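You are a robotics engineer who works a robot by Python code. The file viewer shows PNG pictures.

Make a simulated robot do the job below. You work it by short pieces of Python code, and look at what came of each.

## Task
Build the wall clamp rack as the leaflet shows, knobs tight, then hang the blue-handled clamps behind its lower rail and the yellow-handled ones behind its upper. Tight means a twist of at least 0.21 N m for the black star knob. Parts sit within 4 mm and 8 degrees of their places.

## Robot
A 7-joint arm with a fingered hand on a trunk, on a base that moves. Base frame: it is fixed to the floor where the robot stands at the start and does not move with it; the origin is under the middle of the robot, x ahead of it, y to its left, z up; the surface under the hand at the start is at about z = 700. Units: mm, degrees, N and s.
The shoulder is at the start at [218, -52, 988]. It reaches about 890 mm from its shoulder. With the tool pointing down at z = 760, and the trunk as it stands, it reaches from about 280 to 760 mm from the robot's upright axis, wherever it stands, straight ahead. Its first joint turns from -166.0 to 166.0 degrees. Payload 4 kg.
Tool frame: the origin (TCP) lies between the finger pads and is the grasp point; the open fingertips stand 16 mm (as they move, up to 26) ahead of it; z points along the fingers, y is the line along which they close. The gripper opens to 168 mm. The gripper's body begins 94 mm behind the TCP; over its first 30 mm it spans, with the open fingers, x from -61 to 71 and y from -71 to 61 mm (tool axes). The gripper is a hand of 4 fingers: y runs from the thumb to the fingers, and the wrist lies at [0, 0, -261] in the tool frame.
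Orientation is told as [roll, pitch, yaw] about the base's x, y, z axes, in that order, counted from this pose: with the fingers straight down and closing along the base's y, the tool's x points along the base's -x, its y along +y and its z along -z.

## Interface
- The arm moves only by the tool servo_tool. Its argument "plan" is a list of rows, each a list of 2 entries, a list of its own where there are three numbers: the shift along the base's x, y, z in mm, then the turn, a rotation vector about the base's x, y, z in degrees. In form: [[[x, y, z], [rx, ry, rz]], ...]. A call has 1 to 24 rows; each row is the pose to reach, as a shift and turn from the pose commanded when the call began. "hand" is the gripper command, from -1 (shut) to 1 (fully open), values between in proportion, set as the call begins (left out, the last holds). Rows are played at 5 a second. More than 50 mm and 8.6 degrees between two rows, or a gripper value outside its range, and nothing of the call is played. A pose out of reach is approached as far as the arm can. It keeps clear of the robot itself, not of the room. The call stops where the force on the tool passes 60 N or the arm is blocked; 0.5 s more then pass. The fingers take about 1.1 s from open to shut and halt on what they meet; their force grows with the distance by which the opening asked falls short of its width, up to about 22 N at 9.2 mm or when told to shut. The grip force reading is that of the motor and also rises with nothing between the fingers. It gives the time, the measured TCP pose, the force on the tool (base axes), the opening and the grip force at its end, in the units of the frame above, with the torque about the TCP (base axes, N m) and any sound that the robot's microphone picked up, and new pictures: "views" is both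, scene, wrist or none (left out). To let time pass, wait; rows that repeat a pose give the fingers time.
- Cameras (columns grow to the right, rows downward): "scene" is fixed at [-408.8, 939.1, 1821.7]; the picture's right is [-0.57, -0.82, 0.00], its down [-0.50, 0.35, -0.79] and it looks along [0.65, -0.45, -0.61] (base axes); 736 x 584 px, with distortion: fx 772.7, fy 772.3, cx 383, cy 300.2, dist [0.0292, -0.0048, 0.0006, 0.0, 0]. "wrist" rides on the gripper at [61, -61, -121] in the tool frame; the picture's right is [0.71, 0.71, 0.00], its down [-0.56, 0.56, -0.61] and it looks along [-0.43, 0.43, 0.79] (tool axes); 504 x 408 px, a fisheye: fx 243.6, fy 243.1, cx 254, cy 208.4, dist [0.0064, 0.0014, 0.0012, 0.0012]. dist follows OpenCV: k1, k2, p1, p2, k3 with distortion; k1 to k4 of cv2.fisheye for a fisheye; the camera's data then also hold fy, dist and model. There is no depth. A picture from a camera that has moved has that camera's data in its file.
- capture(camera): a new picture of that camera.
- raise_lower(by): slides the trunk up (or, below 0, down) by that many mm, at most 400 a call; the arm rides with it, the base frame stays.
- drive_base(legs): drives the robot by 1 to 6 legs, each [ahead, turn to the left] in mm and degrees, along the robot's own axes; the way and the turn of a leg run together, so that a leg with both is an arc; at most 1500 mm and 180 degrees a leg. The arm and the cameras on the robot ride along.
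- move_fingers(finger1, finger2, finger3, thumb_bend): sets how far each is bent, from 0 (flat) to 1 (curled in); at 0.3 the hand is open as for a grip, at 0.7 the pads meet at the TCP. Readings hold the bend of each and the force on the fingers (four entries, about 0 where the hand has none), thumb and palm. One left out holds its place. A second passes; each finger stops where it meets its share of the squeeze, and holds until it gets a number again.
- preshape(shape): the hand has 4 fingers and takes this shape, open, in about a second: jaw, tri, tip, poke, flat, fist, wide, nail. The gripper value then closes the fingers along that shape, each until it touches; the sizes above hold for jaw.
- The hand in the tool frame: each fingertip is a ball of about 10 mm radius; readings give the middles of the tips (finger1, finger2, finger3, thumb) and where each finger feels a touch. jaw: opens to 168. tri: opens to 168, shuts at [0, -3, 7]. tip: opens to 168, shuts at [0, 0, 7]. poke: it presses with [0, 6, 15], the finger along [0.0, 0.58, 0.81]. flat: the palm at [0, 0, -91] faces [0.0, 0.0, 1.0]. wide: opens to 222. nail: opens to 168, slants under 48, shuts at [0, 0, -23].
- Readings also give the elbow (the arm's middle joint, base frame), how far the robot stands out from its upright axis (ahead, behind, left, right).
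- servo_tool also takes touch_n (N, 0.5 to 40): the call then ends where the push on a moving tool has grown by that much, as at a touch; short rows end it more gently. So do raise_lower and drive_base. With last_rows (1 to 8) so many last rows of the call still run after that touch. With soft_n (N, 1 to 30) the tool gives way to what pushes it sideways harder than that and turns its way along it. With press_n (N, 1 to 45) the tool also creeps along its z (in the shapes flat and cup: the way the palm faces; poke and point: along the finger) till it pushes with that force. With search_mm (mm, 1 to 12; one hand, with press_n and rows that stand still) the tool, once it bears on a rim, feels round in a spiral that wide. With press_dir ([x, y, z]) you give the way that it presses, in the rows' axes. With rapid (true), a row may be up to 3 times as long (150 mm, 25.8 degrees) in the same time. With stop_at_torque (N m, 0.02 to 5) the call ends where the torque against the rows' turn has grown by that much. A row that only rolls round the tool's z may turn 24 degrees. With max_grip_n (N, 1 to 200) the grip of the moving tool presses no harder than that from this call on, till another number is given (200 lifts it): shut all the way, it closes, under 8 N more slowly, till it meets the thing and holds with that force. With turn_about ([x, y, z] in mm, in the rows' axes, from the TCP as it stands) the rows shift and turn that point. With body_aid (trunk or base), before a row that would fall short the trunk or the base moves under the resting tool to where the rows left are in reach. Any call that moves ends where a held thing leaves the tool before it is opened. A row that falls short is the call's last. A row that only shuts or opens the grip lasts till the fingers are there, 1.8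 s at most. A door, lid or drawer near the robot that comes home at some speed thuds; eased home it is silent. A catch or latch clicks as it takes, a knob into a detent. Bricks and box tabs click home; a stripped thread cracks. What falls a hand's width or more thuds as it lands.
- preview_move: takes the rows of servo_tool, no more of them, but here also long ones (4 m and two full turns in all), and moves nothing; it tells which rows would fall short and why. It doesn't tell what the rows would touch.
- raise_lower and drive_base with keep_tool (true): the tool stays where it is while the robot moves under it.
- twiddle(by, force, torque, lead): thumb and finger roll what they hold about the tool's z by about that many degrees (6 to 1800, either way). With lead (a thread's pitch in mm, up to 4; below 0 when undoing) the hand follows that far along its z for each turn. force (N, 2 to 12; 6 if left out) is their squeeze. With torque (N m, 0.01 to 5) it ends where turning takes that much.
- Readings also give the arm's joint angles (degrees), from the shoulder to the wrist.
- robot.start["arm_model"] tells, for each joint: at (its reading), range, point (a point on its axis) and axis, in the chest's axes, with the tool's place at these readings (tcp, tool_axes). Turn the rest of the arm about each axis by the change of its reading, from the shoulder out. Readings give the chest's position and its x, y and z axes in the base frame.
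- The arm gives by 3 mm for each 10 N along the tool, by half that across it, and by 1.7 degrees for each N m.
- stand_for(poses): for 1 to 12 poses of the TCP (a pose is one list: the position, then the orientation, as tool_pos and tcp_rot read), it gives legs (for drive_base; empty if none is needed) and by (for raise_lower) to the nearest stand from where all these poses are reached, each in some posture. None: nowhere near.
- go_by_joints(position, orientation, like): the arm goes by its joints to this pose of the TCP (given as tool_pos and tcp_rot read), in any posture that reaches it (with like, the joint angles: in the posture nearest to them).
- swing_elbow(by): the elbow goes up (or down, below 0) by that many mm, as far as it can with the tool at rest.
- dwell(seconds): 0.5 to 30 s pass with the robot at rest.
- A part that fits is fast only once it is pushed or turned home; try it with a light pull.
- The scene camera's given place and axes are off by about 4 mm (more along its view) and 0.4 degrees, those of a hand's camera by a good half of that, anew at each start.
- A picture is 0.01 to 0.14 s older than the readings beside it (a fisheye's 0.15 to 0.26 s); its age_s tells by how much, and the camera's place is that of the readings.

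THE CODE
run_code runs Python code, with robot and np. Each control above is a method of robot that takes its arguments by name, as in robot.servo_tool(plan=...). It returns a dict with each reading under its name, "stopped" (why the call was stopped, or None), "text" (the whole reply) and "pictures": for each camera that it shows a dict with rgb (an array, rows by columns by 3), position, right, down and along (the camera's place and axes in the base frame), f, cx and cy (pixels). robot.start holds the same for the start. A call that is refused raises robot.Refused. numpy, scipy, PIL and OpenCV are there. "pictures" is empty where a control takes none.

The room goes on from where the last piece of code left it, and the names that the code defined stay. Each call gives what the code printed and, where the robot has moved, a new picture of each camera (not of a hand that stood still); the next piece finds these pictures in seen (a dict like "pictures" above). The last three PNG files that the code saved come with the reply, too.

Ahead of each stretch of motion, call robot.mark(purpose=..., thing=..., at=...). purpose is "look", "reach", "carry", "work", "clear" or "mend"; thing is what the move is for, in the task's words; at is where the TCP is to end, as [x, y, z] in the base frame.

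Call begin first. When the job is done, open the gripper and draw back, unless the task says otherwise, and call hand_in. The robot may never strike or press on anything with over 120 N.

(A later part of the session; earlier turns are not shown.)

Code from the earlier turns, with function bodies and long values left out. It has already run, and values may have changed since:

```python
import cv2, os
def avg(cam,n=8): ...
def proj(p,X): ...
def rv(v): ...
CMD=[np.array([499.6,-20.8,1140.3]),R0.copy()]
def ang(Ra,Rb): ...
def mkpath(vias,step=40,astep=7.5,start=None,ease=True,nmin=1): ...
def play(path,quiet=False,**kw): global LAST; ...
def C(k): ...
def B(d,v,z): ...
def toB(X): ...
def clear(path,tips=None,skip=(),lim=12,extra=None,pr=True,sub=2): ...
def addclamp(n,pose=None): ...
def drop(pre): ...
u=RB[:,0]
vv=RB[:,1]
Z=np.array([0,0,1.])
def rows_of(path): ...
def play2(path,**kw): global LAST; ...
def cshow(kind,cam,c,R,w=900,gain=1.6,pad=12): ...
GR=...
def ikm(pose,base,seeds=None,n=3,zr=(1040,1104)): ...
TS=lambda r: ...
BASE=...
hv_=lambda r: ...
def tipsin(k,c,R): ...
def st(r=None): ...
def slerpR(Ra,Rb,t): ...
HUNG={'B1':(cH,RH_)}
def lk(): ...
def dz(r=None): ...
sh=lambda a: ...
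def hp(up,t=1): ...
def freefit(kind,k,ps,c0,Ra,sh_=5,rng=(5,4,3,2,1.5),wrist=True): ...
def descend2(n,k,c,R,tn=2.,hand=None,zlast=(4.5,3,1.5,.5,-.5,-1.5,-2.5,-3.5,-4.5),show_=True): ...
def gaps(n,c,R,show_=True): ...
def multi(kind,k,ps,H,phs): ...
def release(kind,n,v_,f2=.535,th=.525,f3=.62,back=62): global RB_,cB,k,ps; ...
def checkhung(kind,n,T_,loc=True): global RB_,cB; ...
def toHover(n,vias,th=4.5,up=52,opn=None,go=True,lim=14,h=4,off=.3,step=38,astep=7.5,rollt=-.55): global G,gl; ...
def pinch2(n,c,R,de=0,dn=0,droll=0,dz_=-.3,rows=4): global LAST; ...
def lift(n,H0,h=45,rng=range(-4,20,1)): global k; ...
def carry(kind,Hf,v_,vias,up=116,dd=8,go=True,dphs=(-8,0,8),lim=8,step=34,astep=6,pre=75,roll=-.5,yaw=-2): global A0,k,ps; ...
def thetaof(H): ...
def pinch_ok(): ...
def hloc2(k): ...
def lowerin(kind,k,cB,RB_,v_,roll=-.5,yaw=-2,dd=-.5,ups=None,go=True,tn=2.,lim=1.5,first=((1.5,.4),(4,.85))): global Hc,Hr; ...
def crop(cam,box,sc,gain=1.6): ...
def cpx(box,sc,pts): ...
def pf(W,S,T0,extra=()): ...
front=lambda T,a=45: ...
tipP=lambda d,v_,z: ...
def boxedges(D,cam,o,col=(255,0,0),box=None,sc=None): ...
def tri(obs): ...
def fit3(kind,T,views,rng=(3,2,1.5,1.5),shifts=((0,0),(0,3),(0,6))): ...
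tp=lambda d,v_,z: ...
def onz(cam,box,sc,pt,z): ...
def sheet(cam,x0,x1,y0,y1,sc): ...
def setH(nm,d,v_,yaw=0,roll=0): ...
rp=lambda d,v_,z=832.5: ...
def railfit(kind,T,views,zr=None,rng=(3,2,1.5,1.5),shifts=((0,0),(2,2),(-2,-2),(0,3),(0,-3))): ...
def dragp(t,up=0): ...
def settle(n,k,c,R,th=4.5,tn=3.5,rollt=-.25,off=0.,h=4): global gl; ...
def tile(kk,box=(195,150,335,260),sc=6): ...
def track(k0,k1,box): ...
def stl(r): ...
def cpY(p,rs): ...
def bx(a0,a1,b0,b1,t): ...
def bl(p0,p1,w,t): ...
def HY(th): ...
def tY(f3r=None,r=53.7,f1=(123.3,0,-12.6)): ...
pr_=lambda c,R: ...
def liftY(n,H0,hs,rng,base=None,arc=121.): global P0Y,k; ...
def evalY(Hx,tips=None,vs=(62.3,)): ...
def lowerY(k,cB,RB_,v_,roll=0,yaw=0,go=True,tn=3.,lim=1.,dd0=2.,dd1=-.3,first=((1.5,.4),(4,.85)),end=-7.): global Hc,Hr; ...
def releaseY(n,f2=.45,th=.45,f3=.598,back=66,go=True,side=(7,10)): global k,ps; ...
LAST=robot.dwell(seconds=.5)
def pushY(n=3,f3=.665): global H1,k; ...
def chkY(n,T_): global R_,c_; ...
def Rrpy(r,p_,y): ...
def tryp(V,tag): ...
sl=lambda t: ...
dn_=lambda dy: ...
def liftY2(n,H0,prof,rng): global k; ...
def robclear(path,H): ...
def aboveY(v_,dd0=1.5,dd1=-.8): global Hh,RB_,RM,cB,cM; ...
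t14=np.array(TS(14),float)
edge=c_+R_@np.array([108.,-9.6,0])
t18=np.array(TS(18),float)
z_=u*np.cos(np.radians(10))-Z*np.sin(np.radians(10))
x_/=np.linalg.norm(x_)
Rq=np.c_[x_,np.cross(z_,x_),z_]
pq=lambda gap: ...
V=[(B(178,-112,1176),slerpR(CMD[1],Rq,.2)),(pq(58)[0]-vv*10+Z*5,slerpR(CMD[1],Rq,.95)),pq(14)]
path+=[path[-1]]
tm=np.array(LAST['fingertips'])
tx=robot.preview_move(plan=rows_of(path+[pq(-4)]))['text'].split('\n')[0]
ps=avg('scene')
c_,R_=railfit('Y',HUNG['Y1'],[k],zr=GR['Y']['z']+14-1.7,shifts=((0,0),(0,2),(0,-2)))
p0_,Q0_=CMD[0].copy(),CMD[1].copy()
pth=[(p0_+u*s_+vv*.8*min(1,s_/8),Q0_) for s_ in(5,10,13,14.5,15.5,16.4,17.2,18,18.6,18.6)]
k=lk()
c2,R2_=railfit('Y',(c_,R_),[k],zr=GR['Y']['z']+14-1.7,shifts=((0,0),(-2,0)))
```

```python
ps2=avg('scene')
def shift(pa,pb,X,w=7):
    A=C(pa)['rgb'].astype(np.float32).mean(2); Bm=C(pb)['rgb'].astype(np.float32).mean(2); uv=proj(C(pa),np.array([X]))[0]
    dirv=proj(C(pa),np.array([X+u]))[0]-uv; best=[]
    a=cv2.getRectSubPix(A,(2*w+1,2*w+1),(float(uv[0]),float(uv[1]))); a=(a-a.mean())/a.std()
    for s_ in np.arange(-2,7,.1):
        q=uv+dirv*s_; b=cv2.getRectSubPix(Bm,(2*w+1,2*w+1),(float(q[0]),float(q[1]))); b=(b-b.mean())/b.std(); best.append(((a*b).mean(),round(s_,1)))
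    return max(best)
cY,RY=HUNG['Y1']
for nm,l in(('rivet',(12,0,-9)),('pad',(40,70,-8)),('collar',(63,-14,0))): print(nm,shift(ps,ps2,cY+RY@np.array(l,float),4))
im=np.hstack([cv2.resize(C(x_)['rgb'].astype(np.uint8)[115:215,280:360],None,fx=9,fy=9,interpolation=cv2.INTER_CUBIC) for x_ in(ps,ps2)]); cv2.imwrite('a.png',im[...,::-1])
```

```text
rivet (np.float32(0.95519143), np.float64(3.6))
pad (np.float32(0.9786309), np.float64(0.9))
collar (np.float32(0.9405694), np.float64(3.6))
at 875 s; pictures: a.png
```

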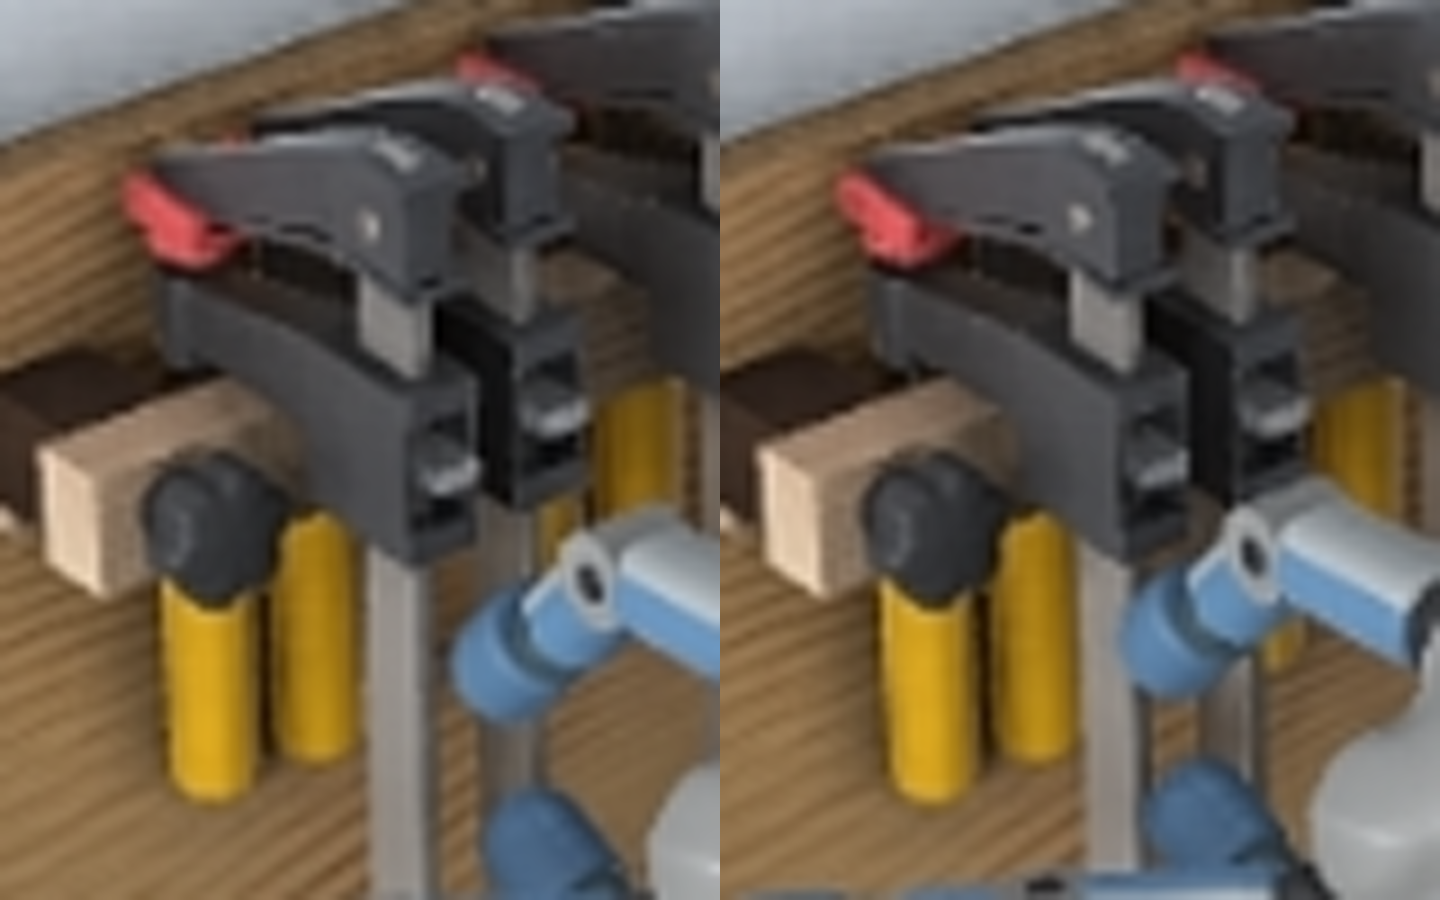

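```python
p0_,Q0_=CMD[0].copy(),CMD[1].copy()
Qe=rv(Z*22)@rv(vv*15)@Q0_
V=[(p0_-u*38,Q0_),(B(215,-70,1085),Qe)]
path=mkpath(V,step=30,astep=6); path+=[path[-1]]
n0=3; print(len(path),[toB(p_[0]).round().tolist() for p_ in path])
topen=np.array([[134,0,-18],[0,94,7],[-134,0,-18],[0,-94,7]],float)
o=clear(path[n0-1:],topen,lim=40,pr=False); print(o)
tx=robot.preview_move(plan=rows_of(path))['text'].split('\n')[0]; print(tx)
assert tx.startswith('every') and min([x_[0] for x_ in o.values()]+[99])>12
robot.mark(purpose='clear',thing='clamp rack',at=V[-1][0].tolist())
play(path[:n0],quiet=True); play(path[n0:],quiet=True,hand=1); st()
k=lk(); ps=avg('scene')
for n_ in('Y1','Y2','Y4','Y3'):
    print(n_,end=' '); HUNG[n_]=railfit('Y',HUNG[n_],[k,ps],zr=GR['Y']['z']+14-1.5,shifts=((0,0),(-2,0),(-2,1.5)))
im=C(ps)['rgb'].astype(np.uint8)
cv2.imwrite('a.png',cv2.resize(im[85:340,245:410],None,fx=5,fy=5,interpolation=cv2.INTER_CUBIC)[...,::-1])
```

```text
9 [[125.0, 65.0, 1073.0], [153.0, 63.0, 1074.0], [171.0, 51.0, 1074.0], [188.0, 28.0, 1076.0], [199.0, 1.0, 1079.0], [208.0, -27.0, 1081.0], [213.0, -56.0, 1084.0], [215.0, -70.0, 1085.0], [215.0, -70.0, 1085.0]]
{'Y2fj': (35.5, 'f2t', 0), 'Y2col': (34.0, 'f2t', 0), 'Y1bar': (33.2, 'f2t', 0), 'Y1fj': (28.8, 'f2t', 0), 'Y1col': (28.2, 'f2t', 0), 'Y1pin': (33.6, 'f2t', 0)}
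every row is in reach
877.5 tip pos [615.3, 139.9, 1084.9] [65.3, 0.1, -61.6] F [-0.4, -0.1, -0.3] tq [0.0, 0.0, -0.03] bend [0.05, 0.3, 0.04, 0.3] ff [0.0, 0.0, 0.1, 0.0, 0.0, 0.0] tips [[123.6, 0.8, -12.4], [-0.5, 92.9, 6.1], [-124.8, 0.0, -13.1], [-0.5, -93.9, 7.4]] touch-tip [None, None, None, None] None None
Y1 [53.0, 60.7] bar@rail [  85.8   62.7 1128.6] handle end [  11.1   60.9 1014.6] pad [  14.    60.6 1160.1] rot about u,v,z [ 0.13 -1.15 -1.64]
Y2 [65.7, 55.7] bar@rail [  81.7   33.  1128.4] handle end [   8.1   33.4 1013.6] pad [   9.7   33.5 1159.1] rot about u,v,z [-0.07 -0.6   0.38]
Y4 [64.4, 61.9] bar@rail [  83.5  -32.8 1128.4] handle end [   9.4  -31.3 1014. ] pad [  11.5  -30.7 1159.5] rot about u,v,z [-0.28 -0.86  1.62]
Y3 [60.9, 51.7] bar@rail [  85.5  -62.5 1128.4] handle end [  12.   -60.3 1013.6] pad [  13.3  -62.8 1159. ] rot about u,v,z [ 0.99 -0.55  0.13]
at 878 s; pictures: scene, wrist, a.png
```

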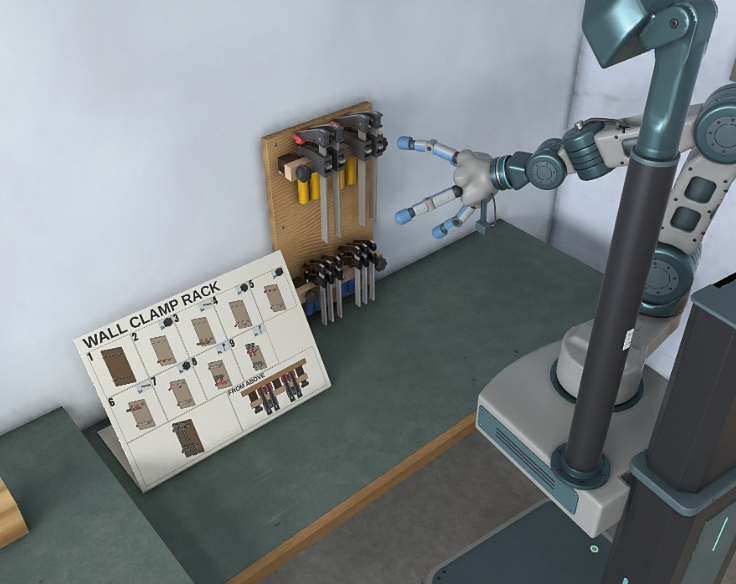

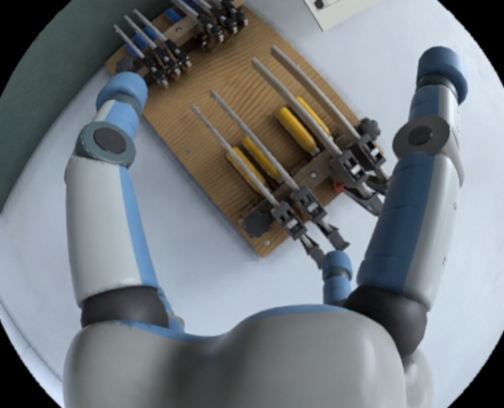

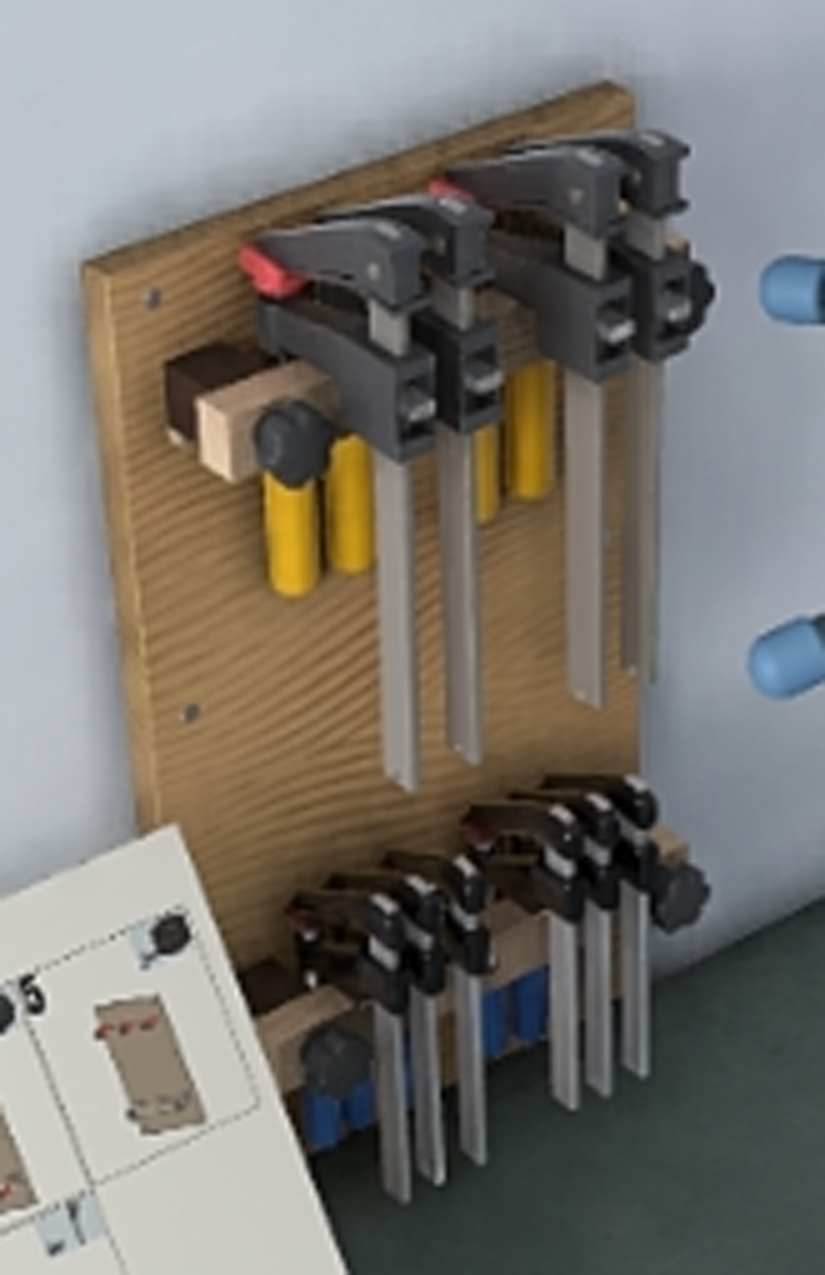

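Request:
hand_in()

```text
Handed in.
```

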